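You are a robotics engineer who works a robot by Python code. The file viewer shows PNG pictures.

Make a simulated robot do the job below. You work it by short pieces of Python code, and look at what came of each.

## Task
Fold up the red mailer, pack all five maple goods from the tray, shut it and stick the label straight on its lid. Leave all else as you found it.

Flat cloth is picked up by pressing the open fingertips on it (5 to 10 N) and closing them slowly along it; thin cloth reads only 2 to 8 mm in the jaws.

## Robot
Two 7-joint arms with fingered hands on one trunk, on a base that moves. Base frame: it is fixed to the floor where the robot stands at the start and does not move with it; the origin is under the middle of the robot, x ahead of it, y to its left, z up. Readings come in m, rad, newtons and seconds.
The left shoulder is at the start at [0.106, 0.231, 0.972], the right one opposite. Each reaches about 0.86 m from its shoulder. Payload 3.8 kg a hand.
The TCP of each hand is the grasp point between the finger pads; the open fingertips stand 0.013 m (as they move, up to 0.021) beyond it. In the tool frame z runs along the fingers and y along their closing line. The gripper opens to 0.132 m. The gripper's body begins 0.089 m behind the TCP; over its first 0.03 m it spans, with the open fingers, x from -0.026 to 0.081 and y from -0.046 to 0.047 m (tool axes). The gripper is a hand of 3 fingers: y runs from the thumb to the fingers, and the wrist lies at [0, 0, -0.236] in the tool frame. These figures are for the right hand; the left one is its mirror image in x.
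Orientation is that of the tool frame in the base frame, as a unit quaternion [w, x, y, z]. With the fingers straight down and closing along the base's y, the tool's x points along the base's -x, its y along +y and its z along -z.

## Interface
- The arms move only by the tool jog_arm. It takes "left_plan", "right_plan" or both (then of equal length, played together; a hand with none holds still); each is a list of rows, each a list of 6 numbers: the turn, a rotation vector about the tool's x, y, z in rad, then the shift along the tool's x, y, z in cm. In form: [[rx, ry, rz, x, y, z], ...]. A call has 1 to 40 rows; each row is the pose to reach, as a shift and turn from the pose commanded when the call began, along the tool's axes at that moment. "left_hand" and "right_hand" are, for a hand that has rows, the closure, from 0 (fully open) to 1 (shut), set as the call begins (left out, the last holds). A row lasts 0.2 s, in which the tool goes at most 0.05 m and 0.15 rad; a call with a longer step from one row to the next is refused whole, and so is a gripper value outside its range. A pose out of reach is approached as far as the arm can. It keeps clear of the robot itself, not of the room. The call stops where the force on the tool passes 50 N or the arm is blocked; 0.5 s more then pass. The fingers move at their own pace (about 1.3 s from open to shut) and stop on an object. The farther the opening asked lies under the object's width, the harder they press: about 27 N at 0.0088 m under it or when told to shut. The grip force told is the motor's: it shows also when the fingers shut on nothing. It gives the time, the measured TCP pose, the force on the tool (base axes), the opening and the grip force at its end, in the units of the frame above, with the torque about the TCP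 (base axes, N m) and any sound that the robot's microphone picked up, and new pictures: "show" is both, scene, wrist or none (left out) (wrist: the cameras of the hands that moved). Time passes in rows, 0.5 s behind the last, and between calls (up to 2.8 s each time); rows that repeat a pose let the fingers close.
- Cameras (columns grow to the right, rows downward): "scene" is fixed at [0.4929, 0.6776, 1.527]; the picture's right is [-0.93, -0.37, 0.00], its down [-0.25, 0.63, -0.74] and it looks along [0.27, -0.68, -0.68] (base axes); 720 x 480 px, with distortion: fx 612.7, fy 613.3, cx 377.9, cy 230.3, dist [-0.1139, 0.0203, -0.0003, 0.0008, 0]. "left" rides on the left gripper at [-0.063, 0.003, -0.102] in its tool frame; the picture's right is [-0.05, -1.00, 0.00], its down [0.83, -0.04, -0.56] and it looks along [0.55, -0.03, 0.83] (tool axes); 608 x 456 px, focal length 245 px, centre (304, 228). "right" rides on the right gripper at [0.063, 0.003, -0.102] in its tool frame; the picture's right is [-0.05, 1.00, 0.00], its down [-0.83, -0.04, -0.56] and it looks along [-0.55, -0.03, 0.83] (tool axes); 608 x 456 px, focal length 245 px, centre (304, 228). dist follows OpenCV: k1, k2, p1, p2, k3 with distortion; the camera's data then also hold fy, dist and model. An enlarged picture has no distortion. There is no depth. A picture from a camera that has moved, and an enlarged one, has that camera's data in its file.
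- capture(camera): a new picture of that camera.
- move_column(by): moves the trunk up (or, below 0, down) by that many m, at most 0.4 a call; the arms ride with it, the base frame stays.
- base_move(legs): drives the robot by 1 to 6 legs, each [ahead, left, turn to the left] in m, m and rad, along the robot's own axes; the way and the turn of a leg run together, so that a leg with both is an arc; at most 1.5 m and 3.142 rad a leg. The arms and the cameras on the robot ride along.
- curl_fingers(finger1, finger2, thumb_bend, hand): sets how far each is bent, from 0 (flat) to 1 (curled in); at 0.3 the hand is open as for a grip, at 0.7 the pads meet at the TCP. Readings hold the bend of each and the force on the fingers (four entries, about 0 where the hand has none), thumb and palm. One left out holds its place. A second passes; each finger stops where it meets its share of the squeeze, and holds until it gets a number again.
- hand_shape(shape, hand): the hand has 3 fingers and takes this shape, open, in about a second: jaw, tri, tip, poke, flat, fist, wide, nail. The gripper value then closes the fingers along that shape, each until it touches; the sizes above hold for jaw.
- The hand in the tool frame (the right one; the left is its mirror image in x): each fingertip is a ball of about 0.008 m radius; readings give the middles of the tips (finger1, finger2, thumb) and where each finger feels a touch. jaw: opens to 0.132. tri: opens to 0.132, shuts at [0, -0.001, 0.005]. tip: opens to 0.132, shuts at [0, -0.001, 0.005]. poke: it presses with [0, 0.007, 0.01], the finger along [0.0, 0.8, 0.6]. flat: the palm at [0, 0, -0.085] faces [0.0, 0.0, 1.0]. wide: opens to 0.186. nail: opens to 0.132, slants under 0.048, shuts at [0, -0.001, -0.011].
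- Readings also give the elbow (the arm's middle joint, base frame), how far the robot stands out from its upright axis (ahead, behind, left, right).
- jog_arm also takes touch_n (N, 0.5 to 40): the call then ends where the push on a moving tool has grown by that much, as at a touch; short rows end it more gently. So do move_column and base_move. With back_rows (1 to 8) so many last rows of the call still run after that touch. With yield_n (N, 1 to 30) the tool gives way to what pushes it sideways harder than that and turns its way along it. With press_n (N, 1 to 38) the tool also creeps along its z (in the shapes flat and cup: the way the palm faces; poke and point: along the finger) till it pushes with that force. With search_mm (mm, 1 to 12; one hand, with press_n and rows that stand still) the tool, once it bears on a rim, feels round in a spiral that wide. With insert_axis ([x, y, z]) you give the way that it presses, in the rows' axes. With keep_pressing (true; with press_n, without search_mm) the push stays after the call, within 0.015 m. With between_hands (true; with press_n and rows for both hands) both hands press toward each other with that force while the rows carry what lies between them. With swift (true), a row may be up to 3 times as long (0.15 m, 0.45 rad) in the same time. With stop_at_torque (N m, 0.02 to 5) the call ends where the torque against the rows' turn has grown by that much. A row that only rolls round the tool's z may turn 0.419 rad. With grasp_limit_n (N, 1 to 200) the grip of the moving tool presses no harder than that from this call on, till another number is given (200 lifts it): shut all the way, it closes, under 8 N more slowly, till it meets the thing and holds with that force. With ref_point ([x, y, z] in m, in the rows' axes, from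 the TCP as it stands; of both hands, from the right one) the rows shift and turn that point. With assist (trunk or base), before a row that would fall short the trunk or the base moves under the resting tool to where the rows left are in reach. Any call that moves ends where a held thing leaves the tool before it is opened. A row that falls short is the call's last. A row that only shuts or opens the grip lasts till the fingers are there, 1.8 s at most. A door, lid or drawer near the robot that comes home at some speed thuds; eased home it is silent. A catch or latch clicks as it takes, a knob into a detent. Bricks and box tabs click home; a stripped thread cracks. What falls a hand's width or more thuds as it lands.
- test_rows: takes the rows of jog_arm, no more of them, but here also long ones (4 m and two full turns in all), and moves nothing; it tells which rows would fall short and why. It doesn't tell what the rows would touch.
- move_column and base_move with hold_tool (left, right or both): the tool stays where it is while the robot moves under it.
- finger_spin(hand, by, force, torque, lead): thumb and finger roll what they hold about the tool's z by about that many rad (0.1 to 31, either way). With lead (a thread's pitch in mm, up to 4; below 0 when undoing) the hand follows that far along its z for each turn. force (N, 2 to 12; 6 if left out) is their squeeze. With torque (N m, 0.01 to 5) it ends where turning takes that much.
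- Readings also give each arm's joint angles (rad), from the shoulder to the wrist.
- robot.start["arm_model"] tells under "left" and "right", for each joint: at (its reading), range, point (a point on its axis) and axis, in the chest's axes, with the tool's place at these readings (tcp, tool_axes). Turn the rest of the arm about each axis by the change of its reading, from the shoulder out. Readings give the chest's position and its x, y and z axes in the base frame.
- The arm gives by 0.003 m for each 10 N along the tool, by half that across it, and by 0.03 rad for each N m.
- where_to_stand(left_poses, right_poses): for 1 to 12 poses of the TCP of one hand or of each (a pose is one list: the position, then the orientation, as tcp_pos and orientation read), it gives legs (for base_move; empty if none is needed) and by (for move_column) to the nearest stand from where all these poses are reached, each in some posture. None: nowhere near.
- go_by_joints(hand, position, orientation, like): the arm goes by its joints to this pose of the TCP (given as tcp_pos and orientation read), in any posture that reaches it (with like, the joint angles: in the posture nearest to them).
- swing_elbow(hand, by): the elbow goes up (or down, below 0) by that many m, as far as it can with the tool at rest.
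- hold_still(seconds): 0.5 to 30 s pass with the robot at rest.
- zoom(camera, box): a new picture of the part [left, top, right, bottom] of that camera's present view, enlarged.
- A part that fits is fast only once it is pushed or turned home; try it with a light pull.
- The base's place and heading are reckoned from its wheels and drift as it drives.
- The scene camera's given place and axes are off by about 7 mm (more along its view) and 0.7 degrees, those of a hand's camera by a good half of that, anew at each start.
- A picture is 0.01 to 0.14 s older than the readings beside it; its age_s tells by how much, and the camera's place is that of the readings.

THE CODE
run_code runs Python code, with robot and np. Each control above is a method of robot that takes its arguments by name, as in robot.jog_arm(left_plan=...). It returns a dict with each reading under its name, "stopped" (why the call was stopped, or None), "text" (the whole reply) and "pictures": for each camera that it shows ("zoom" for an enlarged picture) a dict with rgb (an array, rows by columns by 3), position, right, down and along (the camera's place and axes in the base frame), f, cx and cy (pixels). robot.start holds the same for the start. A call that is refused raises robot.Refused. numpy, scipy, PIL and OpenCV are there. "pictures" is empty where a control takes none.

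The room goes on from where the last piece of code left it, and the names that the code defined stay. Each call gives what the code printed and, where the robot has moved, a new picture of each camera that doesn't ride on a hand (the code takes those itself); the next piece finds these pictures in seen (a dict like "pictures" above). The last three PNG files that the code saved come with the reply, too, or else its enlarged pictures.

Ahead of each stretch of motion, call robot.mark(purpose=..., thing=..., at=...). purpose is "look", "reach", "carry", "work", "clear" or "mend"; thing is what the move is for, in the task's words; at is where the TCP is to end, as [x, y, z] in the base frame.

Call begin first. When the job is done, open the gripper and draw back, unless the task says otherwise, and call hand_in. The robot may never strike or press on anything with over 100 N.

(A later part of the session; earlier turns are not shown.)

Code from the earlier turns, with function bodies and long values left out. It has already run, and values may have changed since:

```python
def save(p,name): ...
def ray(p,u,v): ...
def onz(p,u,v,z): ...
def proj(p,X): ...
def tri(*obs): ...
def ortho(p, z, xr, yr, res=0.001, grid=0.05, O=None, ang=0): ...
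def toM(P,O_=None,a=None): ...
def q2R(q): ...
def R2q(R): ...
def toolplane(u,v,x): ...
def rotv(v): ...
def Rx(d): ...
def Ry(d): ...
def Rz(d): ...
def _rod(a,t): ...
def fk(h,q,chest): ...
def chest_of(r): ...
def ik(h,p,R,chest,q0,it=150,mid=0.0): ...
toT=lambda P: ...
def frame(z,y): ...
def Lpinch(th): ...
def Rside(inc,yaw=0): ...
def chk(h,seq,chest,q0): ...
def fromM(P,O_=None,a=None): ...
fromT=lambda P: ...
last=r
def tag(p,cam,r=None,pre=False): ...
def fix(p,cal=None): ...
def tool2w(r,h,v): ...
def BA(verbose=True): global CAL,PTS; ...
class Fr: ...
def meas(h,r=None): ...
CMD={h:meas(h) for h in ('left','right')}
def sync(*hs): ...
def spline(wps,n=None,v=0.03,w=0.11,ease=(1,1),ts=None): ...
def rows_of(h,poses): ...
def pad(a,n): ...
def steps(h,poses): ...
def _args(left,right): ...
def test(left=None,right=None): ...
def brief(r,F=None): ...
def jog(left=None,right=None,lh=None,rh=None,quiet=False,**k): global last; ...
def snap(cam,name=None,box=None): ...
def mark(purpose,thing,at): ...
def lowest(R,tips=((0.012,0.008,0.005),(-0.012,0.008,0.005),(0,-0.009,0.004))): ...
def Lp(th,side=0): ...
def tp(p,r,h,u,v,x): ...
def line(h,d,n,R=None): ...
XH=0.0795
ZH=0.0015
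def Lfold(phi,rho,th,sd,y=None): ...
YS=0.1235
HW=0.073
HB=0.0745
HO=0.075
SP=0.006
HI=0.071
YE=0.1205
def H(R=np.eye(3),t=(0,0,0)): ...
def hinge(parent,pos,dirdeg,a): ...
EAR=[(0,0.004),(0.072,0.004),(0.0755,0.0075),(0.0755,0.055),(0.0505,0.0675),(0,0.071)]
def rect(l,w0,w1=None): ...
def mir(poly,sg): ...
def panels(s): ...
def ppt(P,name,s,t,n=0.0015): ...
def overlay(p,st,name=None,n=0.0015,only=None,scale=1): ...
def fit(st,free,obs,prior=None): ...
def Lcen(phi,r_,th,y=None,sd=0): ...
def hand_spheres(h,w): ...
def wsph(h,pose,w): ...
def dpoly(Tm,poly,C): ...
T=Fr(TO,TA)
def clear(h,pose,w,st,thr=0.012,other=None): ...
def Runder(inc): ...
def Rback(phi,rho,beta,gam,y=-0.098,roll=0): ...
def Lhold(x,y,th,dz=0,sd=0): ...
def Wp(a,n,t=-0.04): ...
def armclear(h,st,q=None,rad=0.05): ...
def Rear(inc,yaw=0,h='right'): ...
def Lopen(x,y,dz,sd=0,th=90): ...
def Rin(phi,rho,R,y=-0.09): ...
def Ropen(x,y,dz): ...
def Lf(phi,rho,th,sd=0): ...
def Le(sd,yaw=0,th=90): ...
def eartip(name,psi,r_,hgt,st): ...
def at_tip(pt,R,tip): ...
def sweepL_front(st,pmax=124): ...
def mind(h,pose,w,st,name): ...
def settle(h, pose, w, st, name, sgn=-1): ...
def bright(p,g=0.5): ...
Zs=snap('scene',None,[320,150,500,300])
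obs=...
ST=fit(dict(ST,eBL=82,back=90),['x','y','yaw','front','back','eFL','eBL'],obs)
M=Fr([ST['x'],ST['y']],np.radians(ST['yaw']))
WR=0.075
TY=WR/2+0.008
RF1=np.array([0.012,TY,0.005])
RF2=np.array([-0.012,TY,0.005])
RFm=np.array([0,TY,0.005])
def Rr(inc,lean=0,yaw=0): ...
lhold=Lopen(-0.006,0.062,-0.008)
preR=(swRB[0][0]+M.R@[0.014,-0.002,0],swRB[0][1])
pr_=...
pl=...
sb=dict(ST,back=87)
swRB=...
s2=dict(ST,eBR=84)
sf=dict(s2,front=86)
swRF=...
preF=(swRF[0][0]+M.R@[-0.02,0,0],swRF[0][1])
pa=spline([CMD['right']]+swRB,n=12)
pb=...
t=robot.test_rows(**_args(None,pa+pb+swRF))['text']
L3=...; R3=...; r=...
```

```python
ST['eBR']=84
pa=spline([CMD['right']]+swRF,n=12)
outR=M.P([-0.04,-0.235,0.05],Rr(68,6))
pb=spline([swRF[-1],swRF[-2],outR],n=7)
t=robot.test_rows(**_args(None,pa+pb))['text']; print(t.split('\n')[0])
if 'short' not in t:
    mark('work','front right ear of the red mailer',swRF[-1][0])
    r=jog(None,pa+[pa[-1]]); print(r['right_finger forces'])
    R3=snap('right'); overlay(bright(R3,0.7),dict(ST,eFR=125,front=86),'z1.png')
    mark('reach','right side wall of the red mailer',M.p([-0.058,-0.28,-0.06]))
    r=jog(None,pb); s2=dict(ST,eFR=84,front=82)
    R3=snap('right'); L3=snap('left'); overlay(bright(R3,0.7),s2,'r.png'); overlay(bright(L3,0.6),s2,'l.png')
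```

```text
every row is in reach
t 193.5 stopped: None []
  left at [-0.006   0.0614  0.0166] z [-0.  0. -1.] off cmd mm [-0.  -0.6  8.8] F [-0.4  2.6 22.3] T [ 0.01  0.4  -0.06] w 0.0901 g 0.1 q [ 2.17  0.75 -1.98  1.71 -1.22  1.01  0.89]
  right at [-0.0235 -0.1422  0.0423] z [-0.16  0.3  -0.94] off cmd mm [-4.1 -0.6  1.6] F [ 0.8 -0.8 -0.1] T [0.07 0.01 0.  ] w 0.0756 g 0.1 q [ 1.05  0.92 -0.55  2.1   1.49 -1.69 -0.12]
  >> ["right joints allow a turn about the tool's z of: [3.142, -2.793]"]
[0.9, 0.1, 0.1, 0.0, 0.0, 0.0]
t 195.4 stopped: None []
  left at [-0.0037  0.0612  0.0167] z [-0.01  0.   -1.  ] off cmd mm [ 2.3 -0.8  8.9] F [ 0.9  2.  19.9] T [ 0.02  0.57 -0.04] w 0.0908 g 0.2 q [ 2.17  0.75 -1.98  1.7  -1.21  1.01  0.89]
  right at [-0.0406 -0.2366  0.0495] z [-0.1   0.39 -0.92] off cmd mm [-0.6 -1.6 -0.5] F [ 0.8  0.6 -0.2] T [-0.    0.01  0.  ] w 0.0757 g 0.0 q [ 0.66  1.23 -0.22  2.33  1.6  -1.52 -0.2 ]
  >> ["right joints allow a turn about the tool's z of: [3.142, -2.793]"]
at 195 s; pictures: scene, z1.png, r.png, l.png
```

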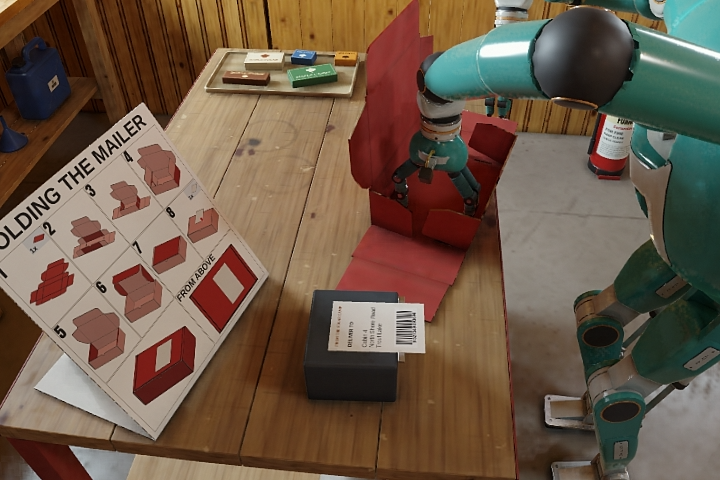

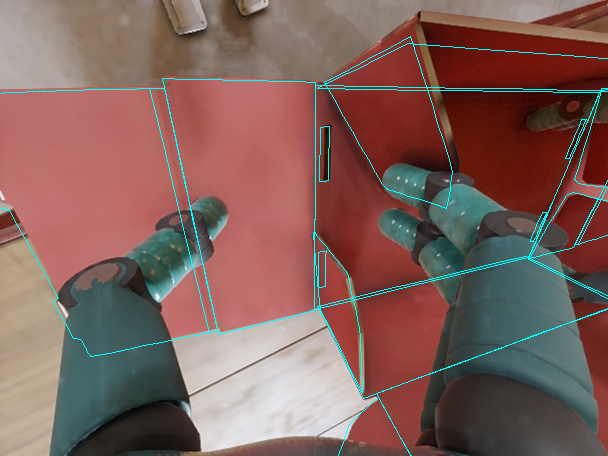

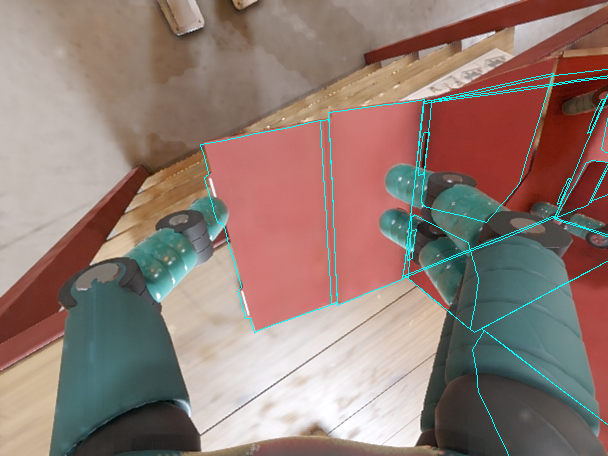

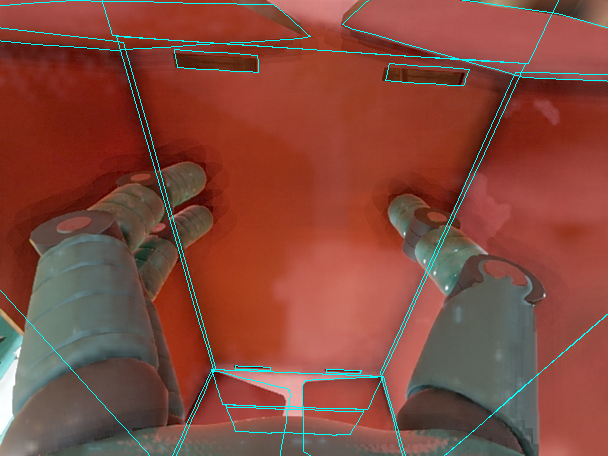

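```python
Zr=snap('right',None,[400,20,608,260]); Zl=snap('left',None,[200,330,410,450]); Zs=snap('scene',None,[420,100,540,260])
overlay(bright(Zr,0.6),s2,'z1.png',only=['base']); overlay(bright(Zl,0.6),s2,'z2.png',only=['base']); save(bright(Zs,0.6),'z3.png')
```

```text
at 195 s; pictures: z1.png, z2.png, z3.png
```

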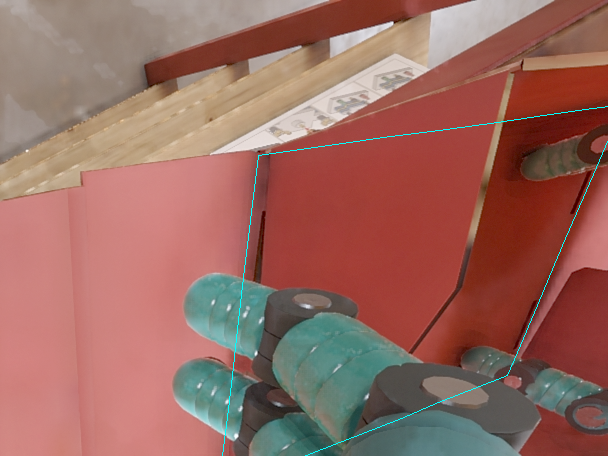

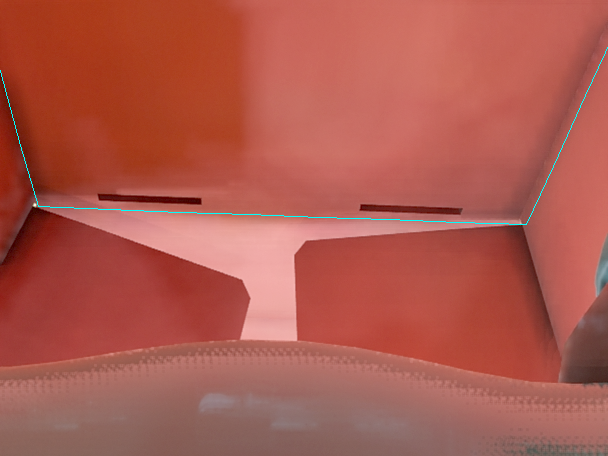

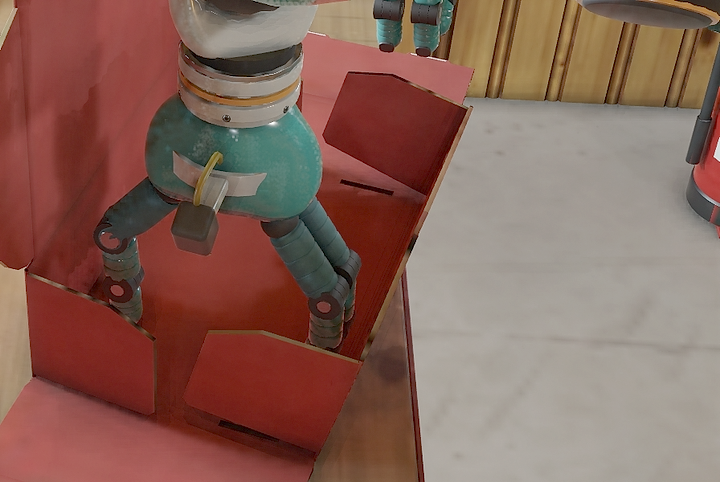

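```python
obs=[(Zr,512,74,'eFR',0,-0.071,0),(Zr,459,288,'eFR',0.0505,-0.0675,0),(Zr,264,211,'base',-0.0583,-0.1176),(Zl,250,298,'eFR',0.0755,-0.0075),(Zl,242,280,'eFR',0.072,-0.004),(Zl,294,257,'eBR',0.0755,0.0075),(Zl,306,241,'eBR',0.072,0.004),(Zl,98,197,'base',-0.0583,-0.1176),(Zl,201,201,'base',-0.026,-0.1176),(Zl,361,207,'base',0.026,-0.1176),(Zl,461,211,'base',0.0583,-0.1176),
(Zs,348,72,'eFR',0.0755,-0.055,0),(Zs,391,74,'eFR',0.0505,-0.0675,0),(Zs,471,107,'front',HW,0.1218,0),(Zs,362,360,'front',HW,-0.1218,0),(Zs,208,331,'eFL',0.0755,0.055,0),(Zs,265,333,'eFL',0.0505,0.0675,0),(Zs,155,339,'eBL',0.0755,-0.055,0),(Zs,109,306,'eBL',0.0505,-0.0675,0),(Zs,26,268,'back',HB,0.1205,0),(Zs,341,181,'base',-0.026,-0.1176),(Zs,393,192,'base',-0.0583,-0.1176),(Zs,220,423,'base',-0.026,0.1176),
(R3,201,145,'iR',HI,-0.0737),(R3,254,331,'iR',HI,0.0737)]
ST=fit(dict(s2,front=77),['x','y','yaw','front','back','eFL','eBL','eFR','eBR'],obs); M=Fr([ST['x'],ST['y']],np.radians(ST['yaw']))
P=panels(ST)
for k,sg in (('eFR',-1),('eBR',1),('eFL',1),('eBL',-1)): print(k,M.inv(ppt(P,k,0.0505,sg*0.0675,0)),M.inv(ppt(P,k,0.0755,sg*0.0075,0)))
print([M.inv(T.p([0,y,0])) for y in (-0.7,-0.8,-0.9)])
```

```text
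{'x': 0.6775, 'y': -0.1299, 'yaw': -1.1, 'front': 77.6, 'back': 86.0, 'eFL': 85.2, 'eBL': 81.3, 'eFR': 82.6, 'eBR': 85.2} res mm [-1.4 -2.1 -1.5  0.3  0.4 -0.2  0.9  0.   1.   0.6  0.4 -0.6 -0.2  0.6  0.4  0.5 -0.2  0.5  0.6  0.5  0.5  0.4 -0.4  0.8  0.3  1.   0.8 -0.4  0.   1.2  0.4
  0.3 -1.  -0.5 -0.3  0.1  0.8  0.  -0.5  0.1  0.4  0.1 -0.1  0.8  0.6  0.2  0.3 -1.9  0.5 -0.2]
eFR [-0.0451 -0.127   0.0782] [-0.008  -0.1302  0.0249]
eBR [ 0.034  -0.1247  0.0723] [ 0.005  -0.1268  0.0142]
eFL [-0.0449  0.1248  0.0782] [-0.0076  0.1269  0.025 ]
eBL [0.0344 0.1282 0.0723] [0.0056 0.1319 0.0142]
[array([-0.0274, -0.216 ,  0.    ]), array([ 0.0026, -0.3114,  0.    ]), array([ 0.0326, -0.4068,  0.    ])]
at 195 s; pictures: none, as the robot has not moved
```

```python
def sidepose(h,o,al,d,x,R,tip,w):
    n='R' if h=='right' else 'L'; s=dict(ST); s.update({'o'+n:o,'s'+n:al/2,'i'+n:al/2})
    Tm=panels(s)['i'+n][0]; pt=(Tm@np.array([d,x*(1 if n=='R' else -1),-0.0095,1]))[:3]
    return settle(h,at_tip(pt,R,tip),w,s,'i'+n),s
K=[(4,4,0.054,-0.056,36),(22,10,0.053,-0.055,42),(45,12,0.05,-0.045,53),(68,12,0.047,-0.025,64),(90,14,0.045,-0.01,72),(90,45,0.047,-0.006,78),(90,80,0.049,-0.005,85),(90,105,0.049,-0.005,89),(90,126,0.048,-0.005,90)]
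KP=[]
for o,al,d,x,inc in K:
    ps,s=sidepose('right',o,al,d,x,Rr(inc),RFm,WR); KP.append(ps); s.update(eFR=max(s['eFR'],o),eBR=max(s['eBR'],o))
    print(o,al,M.inv(ps[0]),M.inv(ps[0]+ps[1]@RFm),clear('right',ps,WR,s,other=(lhold,0.09),thr=0.01))
def rt(x,y,z,inc,ln=0): return at_tip(M.p([x,y,z]),Rr(inc,ln),RFm)
pA=spline([CMD['right'],rt(-0.052,-0.275,0.045,56,3),rt(-0.058,-0.305,0.005,44),rt(-0.057,-0.292,-0.026,36),rt(-0.056,-0.258,-0.026,35)],n=15,ease=(1,0))
for x in pA: print(M.inv(x[0]+x[1]@RFm),clear('right',x,WR,ST))
pB=spline([pA[-1]]+KP[:5],n=18,ease=(0,1)); pC=spline(KP[4:],n=12)
for x in pB[:6]: print(clear('right',x,WR,None))
test(None,pA+pB); test(None,pA[::2]+pB[::2]+pC)
```

```text
4 4 [-0.056  -0.2931 -0.0517] [-0.056  -0.2623 -0.0178] [('iR', 'f2_m', 0)]
22 10 [-0.055  -0.2894  0.0108] [-0.055  -0.2553  0.0413] [('iR', 'f2_m', 0)]
45 12 [-0.045  -0.2609  0.0687] [-0.045  -0.2215  0.092 ] [('iR', 'f1_d', 0)]
68 12 [-0.025  -0.2166  0.1055] [-0.025  -0.1735  0.121 ] [('iR', 'f1_d', 0)]
90 14 [-0.01   -0.1657  0.119 ] [-0.01   -0.1208  0.1284] [('iR', 'f2_tip', 0)]
90 45 [-0.006  -0.1399  0.1171] [-0.006  -0.0944  0.1217] [('iR', 'f1_tip', 0)]
90 80 [-0.005  -0.1187  0.0995] [-0.005  -0.073   0.0985] [('iR', 'f1_tip', 0)]
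90 105 [-0.005  -0.1147  0.0804] [-0.005  -0.0691  0.0762] [('iR', 'f1_tip', 0)]
90 126 [-0.005  -0.1195  0.0634] [-0.005  -0.074   0.0584] [('iR', 'f1_tip', 0)]
[-0.0387 -0.1992  0.0627] []
[-0.0408 -0.2111  0.0627] []
[-0.0435 -0.2267  0.0612] []
[-0.0463 -0.243   0.0579] []
[-0.0488 -0.2573  0.0534] []
[-0.051  -0.2694  0.048 ] []
[-0.0529 -0.2798  0.0421] []
[-0.055  -0.2901  0.0328] []
[-0.0567 -0.2989  0.0208] []
[-0.0579 -0.3043  0.0083] []
[-0.0579 -0.3042 -0.0056] []
[-0.0574 -0.2983 -0.0211] []
[-0.0569 -0.29   -0.026 ] []
[-0.0565 -0.2762 -0.0261] [('iR', 'f2_d', 4)]
[-0.056 -0.258 -0.026] [('iR', 'f2_m', -6)]
[]
[]
[]
[]
[]
[]
right 33 rows, max step 0.019 m 0.058 rad
every row is in reach
right fingertips at the last pose, as now bent (base frame): [[0.651, -0.252, 0.99], [0.675, -0.252, 0.99], [0.662, -0.341, 0.961]]
right 29 rows, max step 0.033 m 0.115 rad
every row is in reach
right fingertips at the last pose, as now bent (base frame): [[0.657, -0.204, 0.92], [0.681, -0.205, 0.92], [0.668, -0.298, 0.92]]
at 195 s; pictures: scene
```

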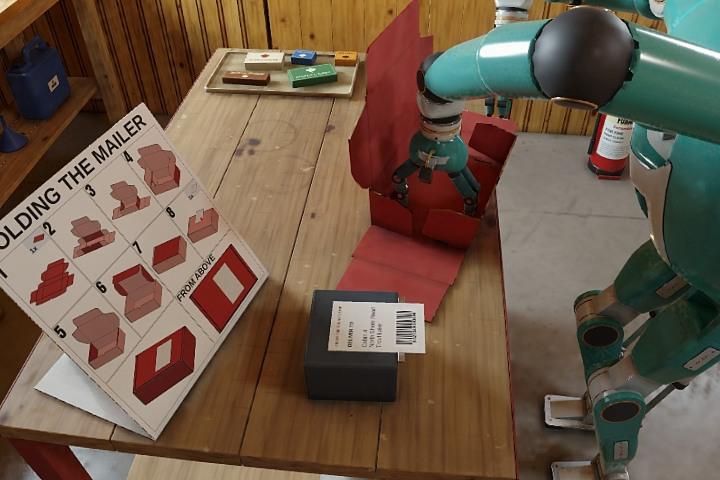

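```python
KP[0]=sidepose('right',4,4,0.054,-0.056,Rr(31),RFm,WR)[0]; KP[1]=sidepose('right',22,10,0.051,-0.055,Rr(37),RFm,WR)[0]; KP[2]=sidepose('right',45,12,0.049,-0.045,Rr(49),RFm,WR)[0]
pA=spline([CMD['right'],rt(-0.052,-0.275,0.045,55,3),rt(-0.058,-0.305,0.005,41),rt(-0.057,-0.292,-0.025,32),rt(-0.056,-0.263,-0.025,30)],n=14,ease=(1,0))
pB=spline([pA[-1]]+KP[:5],n=18,ease=(0,1))
print([clear('right',x,WR,ST,thr=0.008) for x in pA[-4:]],[clear('right',x,WR,None) for x in pB[:6]])
t=robot.test_rows(**_args(None,pA+pB))['text']; print(t.split('\n')[0])
if 'short' not in t:
    r=jog(None,pA,quiet=True); R2_=snap('right'); overlay(bright(R2_,0.8),ST,'z2.png')
    mark('work','right side wall of the red mailer',KP[-1][0])
    r=jog(None,pB); print(r['right_finger forces'])
    s=dict(ST,oR=90,sR=7,iR=7,eFR=90,eBR=90)
    R3=snap('right'); Zs=snap('scene',None,[400,60,560,260]); overlay(bright(R3,0.7),s,'r.png'); overlay(bright(Zs,0.7),s,'z1.png')
```

```text
[[], [], [], [('iR', 'f2_m', -4)]] [[], [], [], [], [], []]
every row is in reach
  >> ["right joints allow a turn about the tool's z of: [5.061, -1.745]"]
t 202.8 stopped: None []
  left at [-0.003   0.0602  0.0166] z [ 0.  0. -1.] off cmd mm [ 2.2 -1.   8.8] F [-0.7  1.5 19.8] T [ 0.04  0.2  -0.03] w 0.089 g 0.8 q [ 2.17  0.75 -1.98  1.71 -1.22  1.    0.9 ]
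  right at [-0.0118 -0.1688  0.12  ] z [ 0.    0.32 -0.95] off cmd mm [-1.8 -3.2  1. ] F [-0.7 -0.8  0.2] T [-0.03 -0.02 -0.04] w 0.0751 g 0.1 q [ 1.17  1.1  -0.48  2.24  1.59 -1.68  0.03]
  >> ["right joints allow a turn about the tool's z of: [2.967, -2.967]"]
[0.3, 0.5, 0.1, 0.0, 0.1, 0.0]
at 203 s; pictures: scene, z2.png, r.png, z1.png
```

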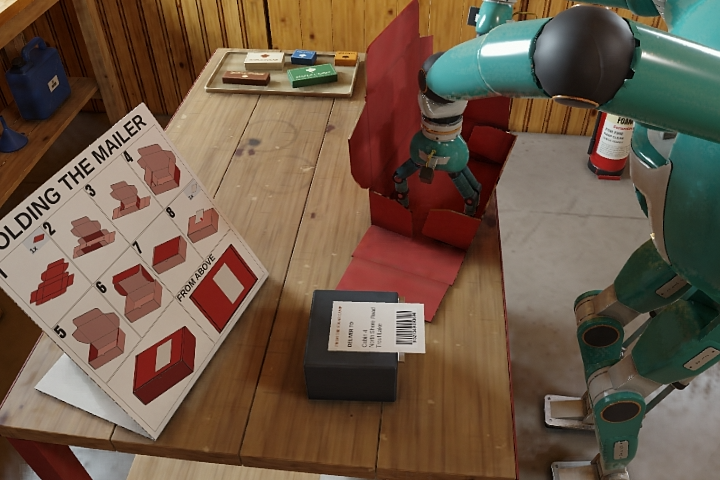

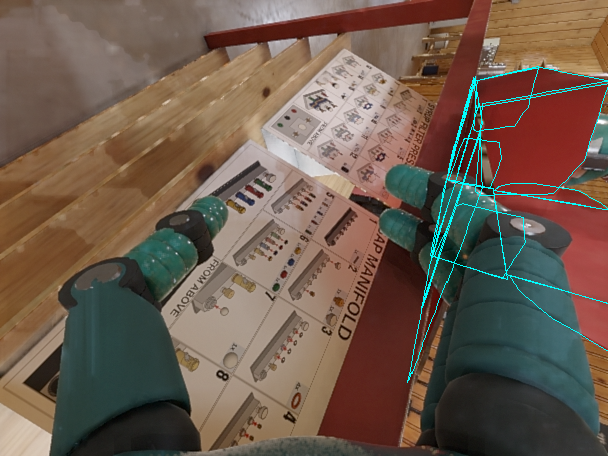

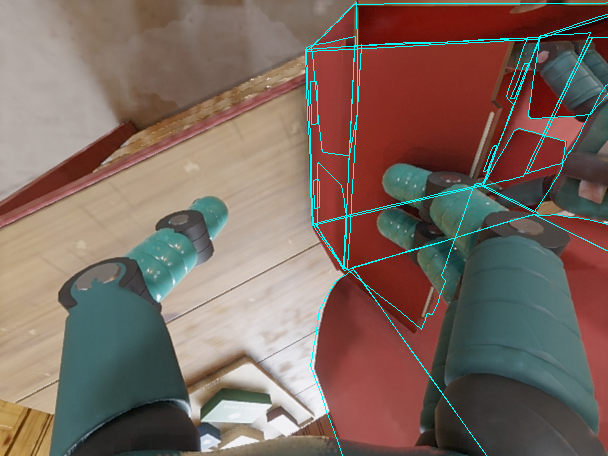

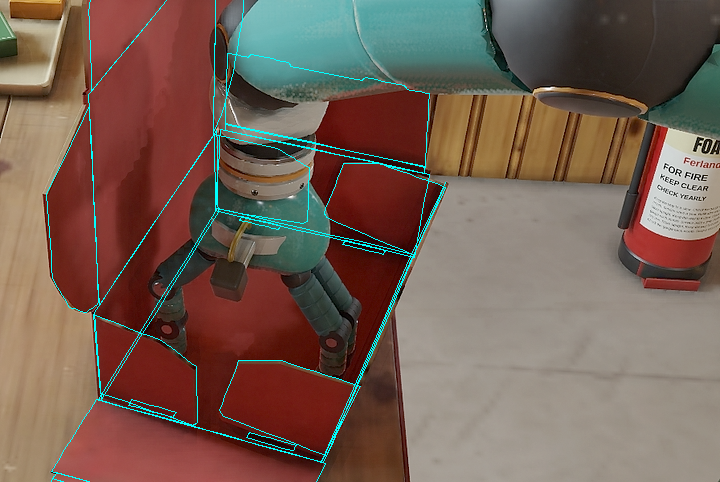

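```python
ST.update(eFR=90,eBR=90)
pC=spline([CMD['right']]+KP[5:8],n=11)
r=jog(None,pC+[pC[-1]]); print(r['right_finger forces'],[(k,r[k]) for k in r if 'touch' in k or 'mean' in k])
s=dict(ST,oR=90,sR=52,iR=52)
R3=snap('right'); L3=snap('left'); Zs=snap('scene',None,[400,60,560,260]); overlay(bright(R3,0.7),s,'r.png'); overlay(bright(Zs,0.7),s,'z1.png'); overlay(bright(L3,0.6),s,'l.png')
```

```text
t 205.2 stopped: None []
  left at [-0.003   0.0602  0.0166] z [ 0.  0. -1.] off cmd mm [ 2.2 -1.   8.8] F [-1.8  1.6 19.9] T [0.06 0.24 0.  ] w 0.089 g 0.3 q [ 2.17  0.75 -1.98  1.71 -1.22  1.    0.9 ]
  right at [-0.008  -0.1148  0.0855] z [ 0.    0.04 -1.  ] off cmd mm [-3.  -0.1  5.1] F [-1.4 -0.1  4.6] T [0.18 0.07 0.09] w 0.0765 g 0.0 q [ 1.54  0.9  -0.96  2.02  1.54 -1.74  0.16]
  >> ["right joints allow a turn about the tool's z of: [2.793, -3.142]"]
[3.5, 0.2, 0.1, 0.1, 0.0, 0.0] [('left_touch', [[-0.0102, 0.0562, 0.0127], [0.0123, 0.0552, 0.0127], [0.0002, -0.0582, 0.0134]]), ('right_touch', [[0.0131, 0.046, 0.0139], None, None])]
at 205 s; pictures: scene, r.png, z1.png, l.png
```

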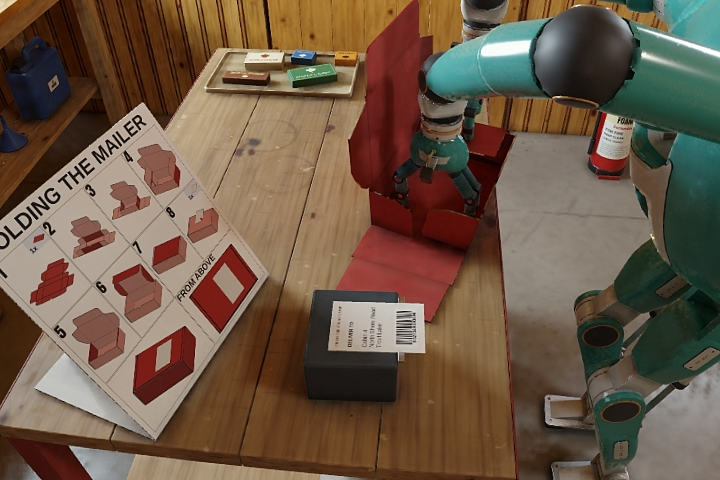

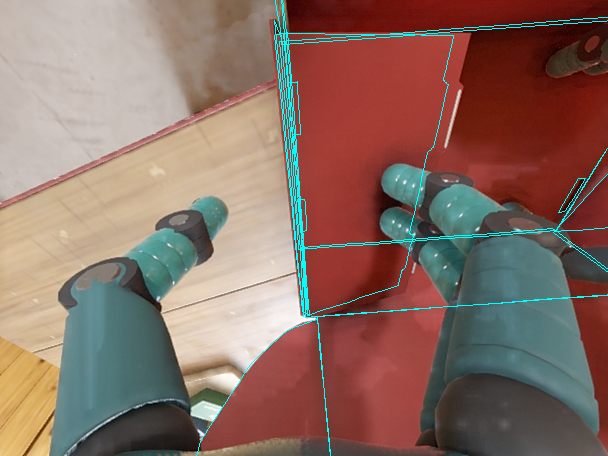

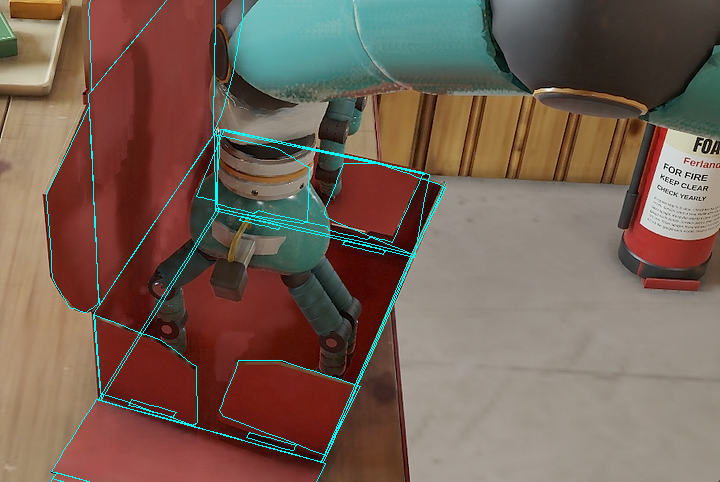

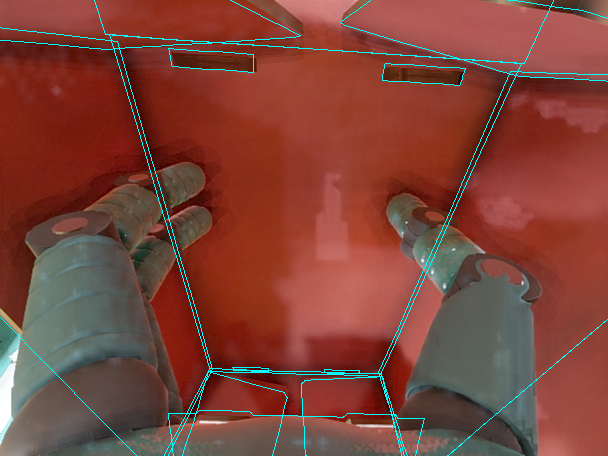

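```python
k9=M.P([-0.003,-0.1205,0.054],Rr(90))
pD=spline([CMD['right'],KP[8],k9],n=6)
r=jog(None,pD+[pD[-1]],touch_n=15); print(r['right_finger forces'],[(k,r[k]) for k in r if 'touch' in k or 'mean' in k])
s=dict(ST,oR=90,sR=66,iR=66)
R3=snap('right'); L3=snap('left'); Zs=snap('scene',None,[440,90,540,200]); overlay(bright(R3,0.7),s,'r.png'); overlay(bright(Zs,0.7),s,'z1.png'); overlay(bright(L3,0.6),s,'l.png')
```

```text
t 207.4 stopped: None []
  left at [-0.0033  0.0602  0.0166] z [ 0.  0. -1.] off cmd mm [ 1.9 -1.1  8.8] F [ 1.5  2.4 20.6] T [ 0.05  0.27 -0.05] w 0.0889 g 0.2 q [ 2.17  0.75 -1.98  1.7  -1.22  1.    0.9 ]
  right at [-0.0052 -0.1176  0.063 ] z [ 0.01  0.04 -1.  ] off cmd mm [-2.2  2.9  9. ] F [-0.5  2.4 16.3] T [0.8  0.06 0.01] w 0.0784 g 0.0 q [ 1.49  0.91 -0.98  2.02  1.49 -1.7   0.14]
  >> ["right joints allow a turn about the tool's z of: [2.793, -3.142]"]
[7.7, 7.3, 0.0, 0.0, 0.1, 0.0] [('left_touch', [[-0.0113, 0.0568, 0.013], [0.0132, 0.0561, 0.0134], [0.0011, -0.059, 0.0126]]), ('right_touch', [[0.012, 0.0487, 0.0132], [-0.01, 0.0481, 0.0134], None])]
at 207 s; pictures: scene, r.png, z1.png, l.png
```

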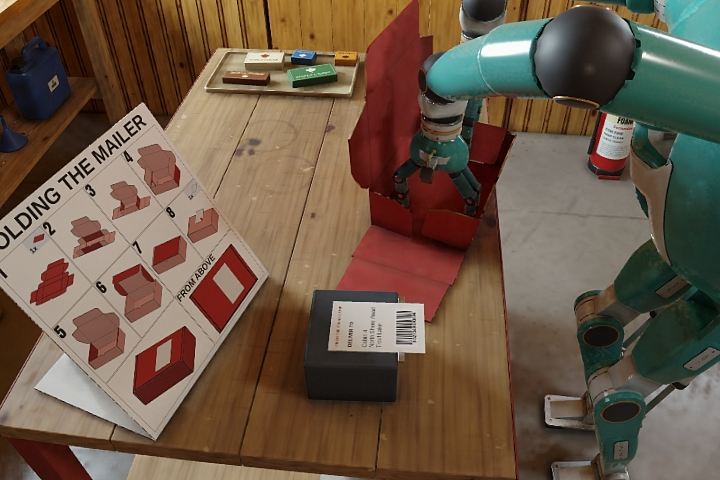

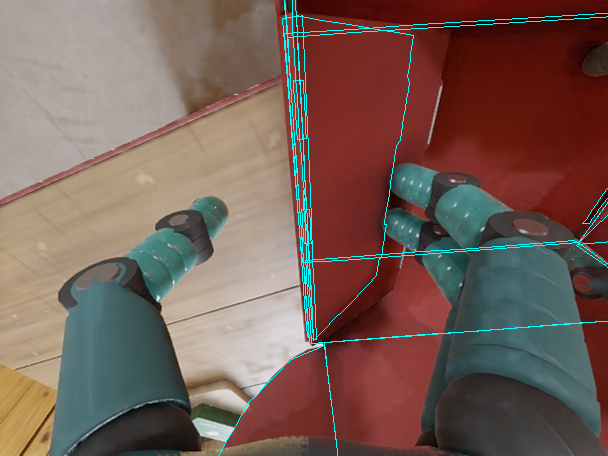

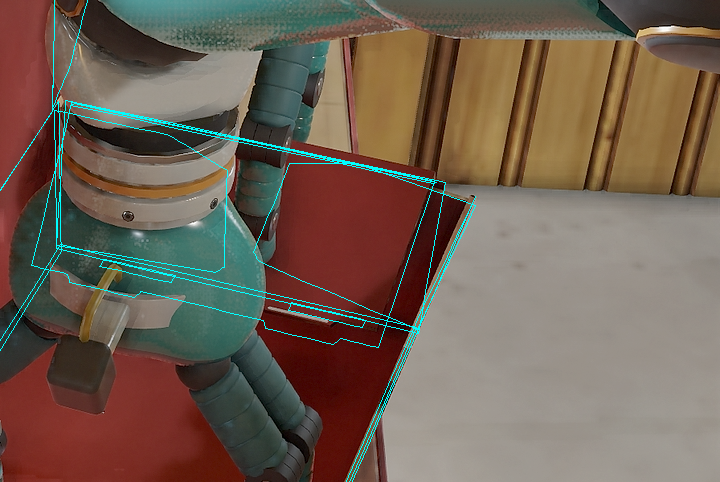

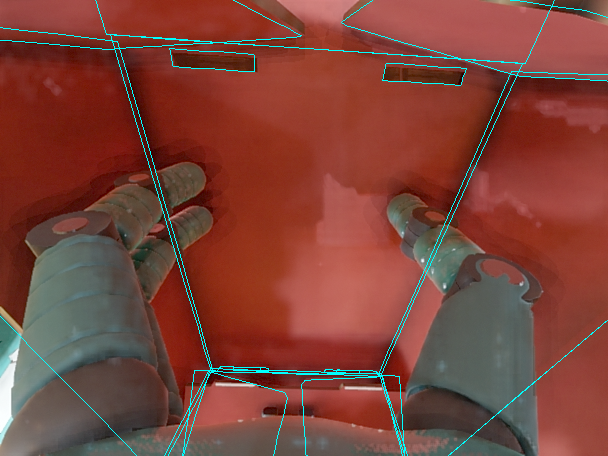

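```python
import inspect
print(ST)
pS=snap('scene','a_scene.png')
pR=snap('right','a_right.png')
pL=snap('left','a_left.png')
```

```text
{'x': 0.6774840980212432, 'y': -0.1299332213228927, 'z': 0, 'yaw': -1.14968871812968, 'pitch': 0, 'roll': 0, 'front': 77.59820010627261, 'back': 86.01690347729028, 'lid': 1.7521223869426286, 'tuck': 0.0, 'eFR': 90, 'eFL': 85.16420072459643, 'eBR': 90, 'eBL': 81.28036151749448, 'dR': 0.0, 'dL': 0.0, 'oR': 0, 'oL': 0, 'sR': 0.0, 'sL': 0.0, 'iR': 0.0, 'iL': 0.0}
at 207 s; pictures: a_scene.png, a_right.png, a_left.png
```

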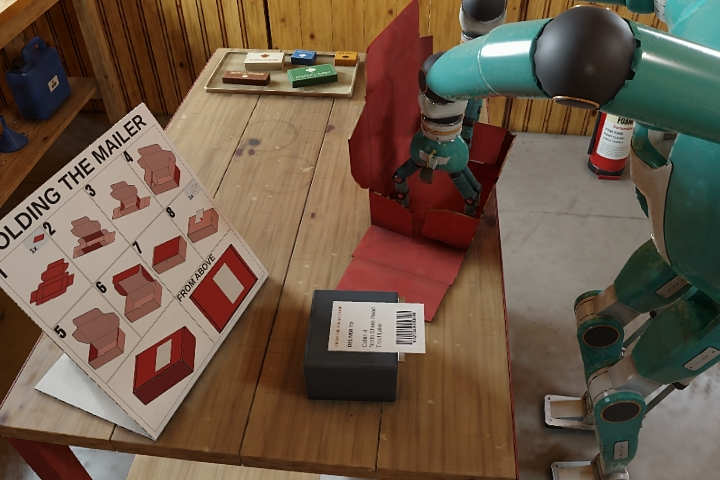

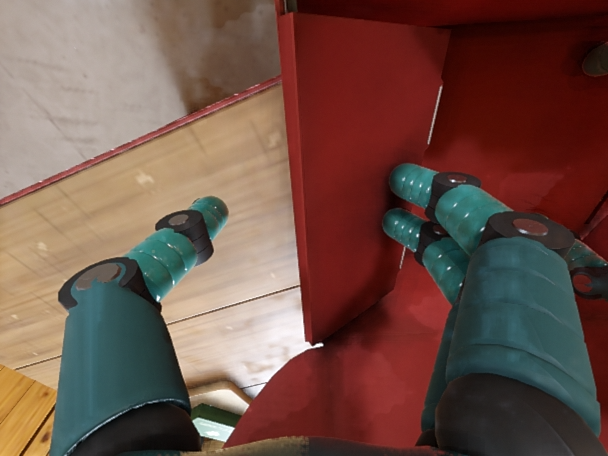

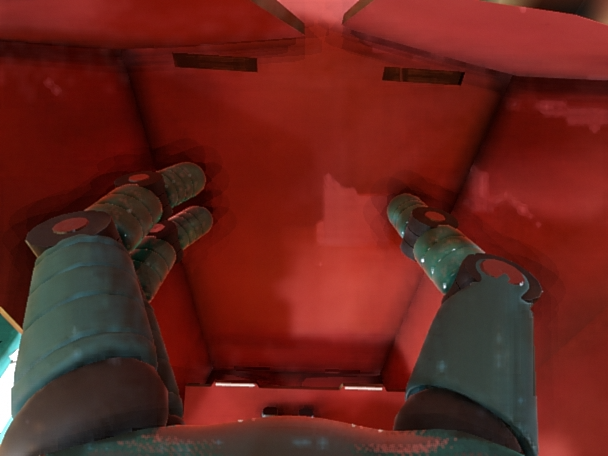

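```python
z1=snap('left',None,[170,300,440,456]); save(bright(z1,0.6),'z1.png') if isinstance(bright(z1,0.6),dict) else bright(z1,0.6).save('z1.png')
z2=snap('right',None,[250,0,490,180]); 
b=bright(z2,0.6); (save(b,'z2.png') if isinstance(b,dict) else b.save('z2.png'))
z3=snap('scene',None,[420,90,540,200]); 
b=bright(z3,0.6); (save(b,'z3.png') if isinstance(b,dict) else b.save('z3.png'))
print(last['text'])
```

```text
time_s: 207.4
left_tcp_pos: [0.6754, -0.0697, 0.8766]
left_orientation: [0.002, -0.701, 0.713, 0.001]
left_ft_force: [1.5, 2.4, 20.6]
left_torque: [0.06, 0.27, -0.05]
left_grip_width: 0.0889
left_grip_force: 0.2
left_shape: jaw
left_bend: [0.43, 0.43, 0.43]
left_finger forces: [9.7, 3.0, 0.0, 0.1, 8.0, 0.0]
left_fingertips: [[-0.0121, 0.0536, 0.0055], [0.012, 0.0529, 0.005], [0.0002, -0.053, 0.0049]]
left_touch: [[-0.0113, 0.0568, 0.013], [0.0132, 0.0561, 0.0134], [0.0011, -0.059, 0.0126]]
left_joint angles: [2.166, 0.747, -1.979, 1.705, -1.22, 1.005, 0.895]
left_elbow: [0.4982, 0.1145, 1.2642]
right_tcp_pos: [0.6699, -0.2474, 0.923]
right_orientation: [0.003, 0.007, 1.0, 0.022]
right_ft_force: [-0.5, 2.4, 16.3]
right_torque: [0.8, 0.04, 0.01]
right_grip_width: 0.0784
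right_grip_force: 0.0
right_shape: jaw
right_bend: [0.46, 0.46, 0.47]
right_finger forces: [7.7, 7.3, 0.0, 0.0, 0.1, 0.0]
right_fingertips: [[0.0122, 0.0485, 0.0053], [-0.0116, 0.0477, 0.0045], [0.0003, -0.0469, 0.0033]]
right_touch: [[0.012, 0.0487, 0.0132], [-0.01, 0.0481, 0.0134], -]
right_joint angles: [1.494, 0.911, -0.979, 2.025, 1.492, -1.705, 0.138]
right_elbow: [0.6769, -0.5514, 1.1084]
right joints allow a turn about the tool's z of: [2.793, -3.142]
trunk travel left (down, up): [-0.439, 0.042]
robot x, y, heading: [0.2412, -0.2741, 0.301]
stands out: [0.552, 0.28, 0.367, 0.463]
chest position: [0.2519, -0.2686, 1.1437]
chest axes: [[0.9133, 0.2792, -0.2965], [-0.2924, 0.9563, -0.0003], [0.2834, 0.087, 0.955]]
at 207 s; pictures: z1.png, z2.png, z3.png
```

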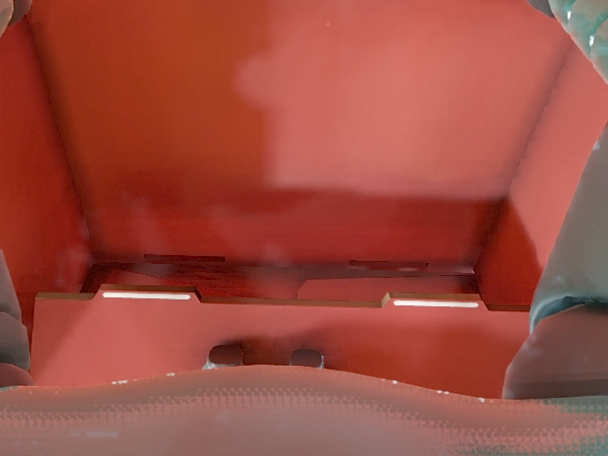

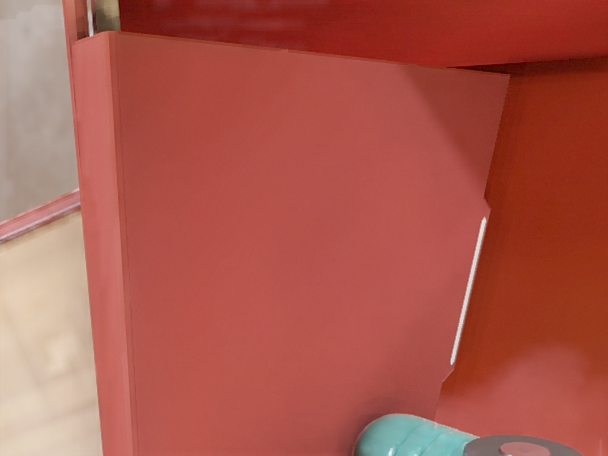

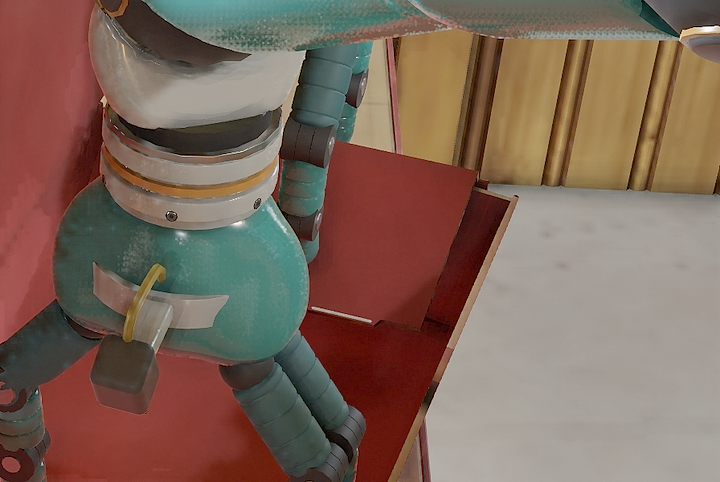

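```python
print(EAR,HI,HO,SP,HW,HB,YE,YS,XH,ZH)
s=dict(ST); s.update(oR=90,sR=60,iR=60)
P=panels(s)
for nm,z in (('z1',z1),('z2',z2),('z3',z3)):
    q=fix(z)
    for a,b in [(0,0.077),(0,-0.077),(HI,0.0737),(HI,-0.0737),(HI+0.003,0.056),(HI+0.003,0.028),(HI+0.003,-0.028),(HI+0.003,-0.056)]:
        print(nm,(round(a,4),b),np.round(proj(q,ppt(P,'iR',a,b,0))[0]),end=' | ')
    print()
for nm,z in (('z1',z1),('z2',z2),('z3',z3)):
    b=bright(z,0.55); 
    overlay(b,s,nm+'.png',only=['iR','sR','oR','eFR','eBR','front','back','base','slot'],scale=1.5,n=0)
```

```text
[(0, 0.004), (0.072, 0.004), (0.0755, 0.0075), (0.0755, 0.055), (0.0505, 0.0675), (0, 0.071)] 0.071 0.075 0.006 0.073 0.0745 0.1205 0.1235 0.0795 0.0015
z1 (0, 0.077) [535. 536.] | z1 (0, -0.077) [ 16. 529.] | z1 (0.071, 0.0737) [542. 309.] | z1 (0.071, -0.0737) [ 32. 296.] | z1 (0.074, 0.056) [483. 298.] | z1 (0.074, 0.028) [387. 295.] | z1 (0.074, -0.028) [193. 290.] | z1 (0.074, -0.056) [ 95. 288.] | 
z2 (0, 0.077) [165. 869.] | z2 (0, -0.077) [125.  37.] | z2 (0.071, 0.0737) [367. 730.] | z2 (0.071, -0.0737) [512.  78.] | z2 (0.074, 0.056) [384. 681.] | z2 (0.074, 0.028) [403. 599.] | z2 (0.074, -0.028) [456. 371.] | z2 (0.074, -0.056) [493. 208.] | 
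z3 (0, 0.077) [115. 100.] | z3 (0, -0.077) [478. 179.] | z3 (0.071, 0.0737) [ 69. 250.] | z3 (0.071, -0.0737) [420. 333.] | z3 (0.074, 0.056) [107. 266.] | z3 (0.074, 0.028) [173. 282.] | z3 (0.074, -0.028) [306. 313.] | z3 (0.074, -0.056) [375. 329.] |
at 207 s; pictures: z1.png, z2.png, z3.png
```

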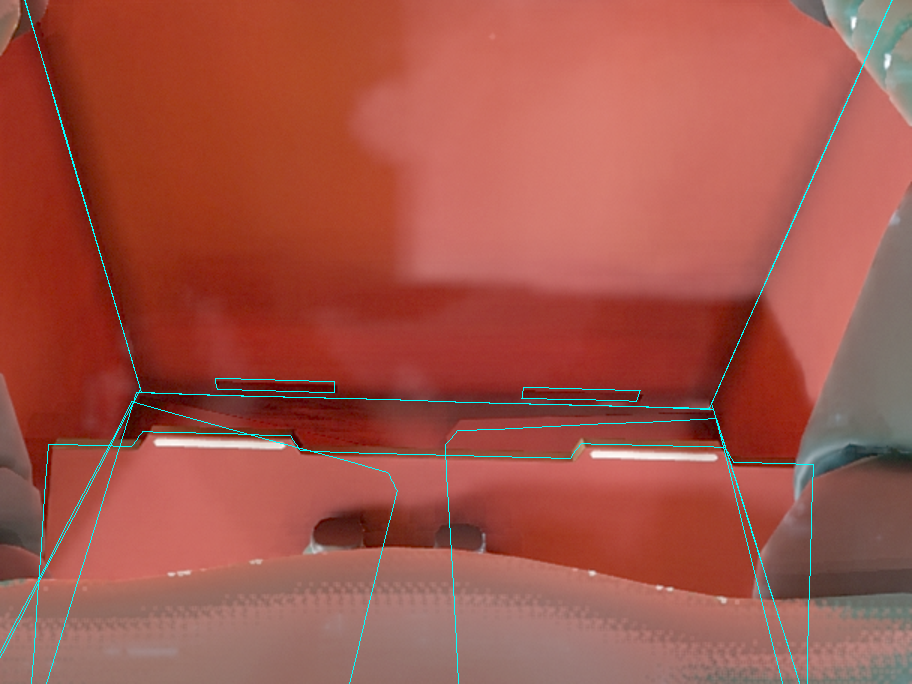

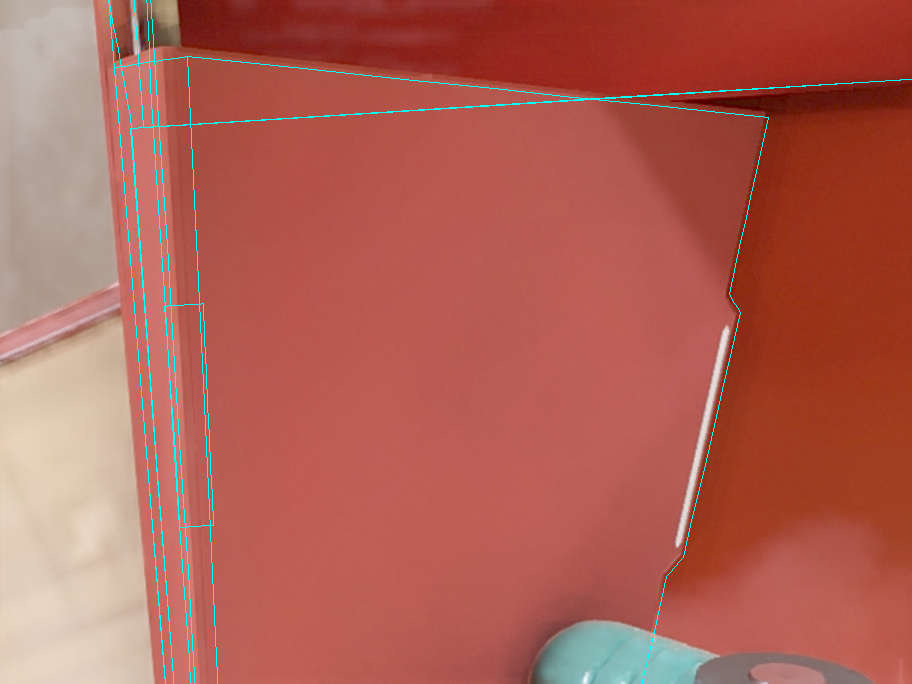

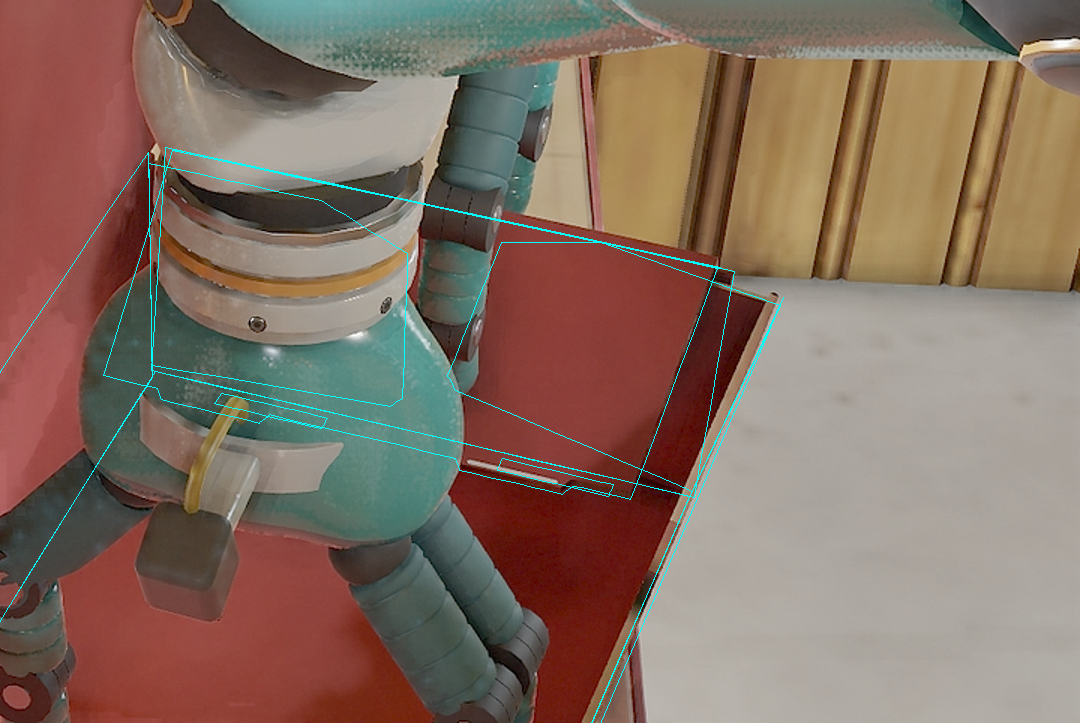

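```python
z4=snap('right',None,[255,0,335,60]); save(bright(z4,0.6),'z4.png')
z5=snap('right',None,[275,300,355,360]); save(bright(z5,0.5),'z5.png')
z6=snap('scene',None,[470,105,530,145]); save(bright(z6,0.6),'z6.png')
for sR in (30,45,60):
    s=dict(ST); s.update(oR=90,sR=sR,iR=120-sR); P=panels(s)
    for nm,z,e in (('z4',z4,-1),('z5',z5,1),('z6',z6,-1)):
        q=fix(z)
        print(sR,nm,[ (pn,a,np.round(proj(q,ppt(P,pn,a,e*0.077,-0.0015))[0]).tolist()) for pn,a in (('sR',0),('sR',SP),('iR',0))])
```

```text
30 z4 [('sR', 0, [154.0, 134.0]), ('sR', 0.006, [235.0, 104.0]), ('iR', 0, [296.0, 98.0])]
30 z5 [('sR', 0, [225.0, 307.0]), ('sR', 0.006, [266.0, 365.0]), ('iR', 0, [292.0, 370.0])]
30 z6 [('sR', 0, [456.0, 296.0]), ('sR', 0.006, [456.0, 277.0]), ('iR', 0, [453.0, 281.0])]
45 z4 [('sR', 0, [160.0, 132.0]), ('sR', 0.006, [279.0, 105.0]), ('iR', 0, [333.0, 100.0])]
45 z5 [('sR', 0, [228.0, 310.0]), ('sR', 0.006, [284.0, 356.0]), ('iR', 0, [307.0, 357.0])]
45 z6 [('sR', 0, [456.0, 295.0]), ('sR', 0.006, [453.0, 286.0]), ('iR', 0, [451.0, 291.0])]
60 z4 [('sR', 0, [168.0, 131.0]), ('sR', 0.006, [316.0, 107.0]), ('iR', 0, [359.0, 105.0])]
60 z5 [('sR', 0, [232.0, 313.0]), ('sR', 0.006, [299.0, 343.0]), ('iR', 0, [317.0, 341.0])]
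60 z6 [('sR', 0, [455.0, 295.0]), ('sR', 0.006, [450.0, 296.0]), ('iR', 0, [448.0, 301.0])]
at 207 s; pictures: z4.png, z5.png, z6.png
```

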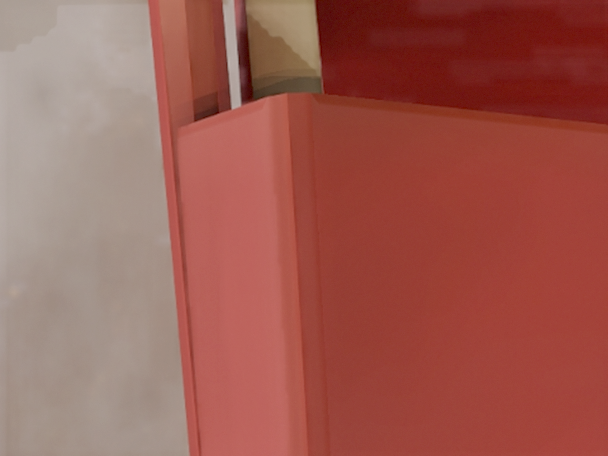

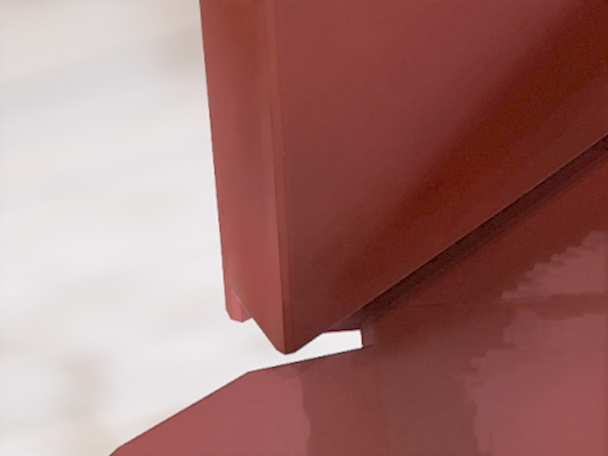

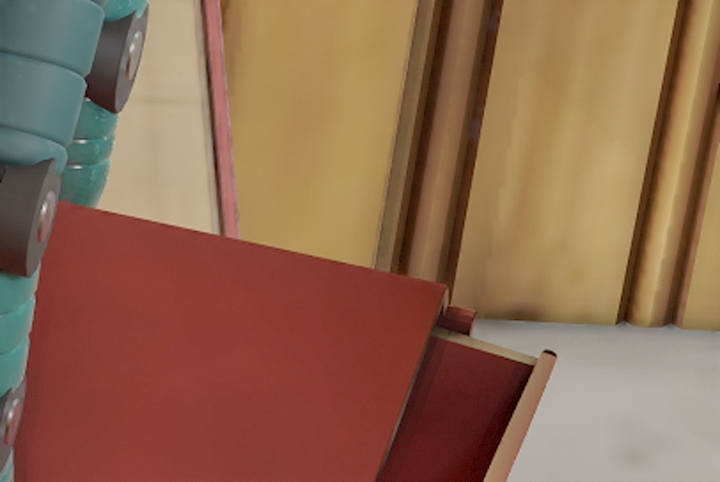

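```python
print(RF1,RF2,RFm,WR)
print('CMD L',np.round(M.inv(CMD['left'][0]),4),'CMD R',np.round(M.inv(CMD['right'][0]),4))
print(np.round(Lp(90,15),3))
```

```text
[0.012  0.0455 0.005 ] [-0.012   0.0455  0.005 ] [0.     0.0455 0.005 ] 0.075
CMD L [-0.0052  0.0612  0.0078] CMD R [-0.003  -0.1205  0.054 ]
[[ 0.    -1.     0.   ]
 [-0.966  0.    -0.259]
 [ 0.259  0.    -0.966]]
at 207 s; pictures: none, as the robot has not moved
```

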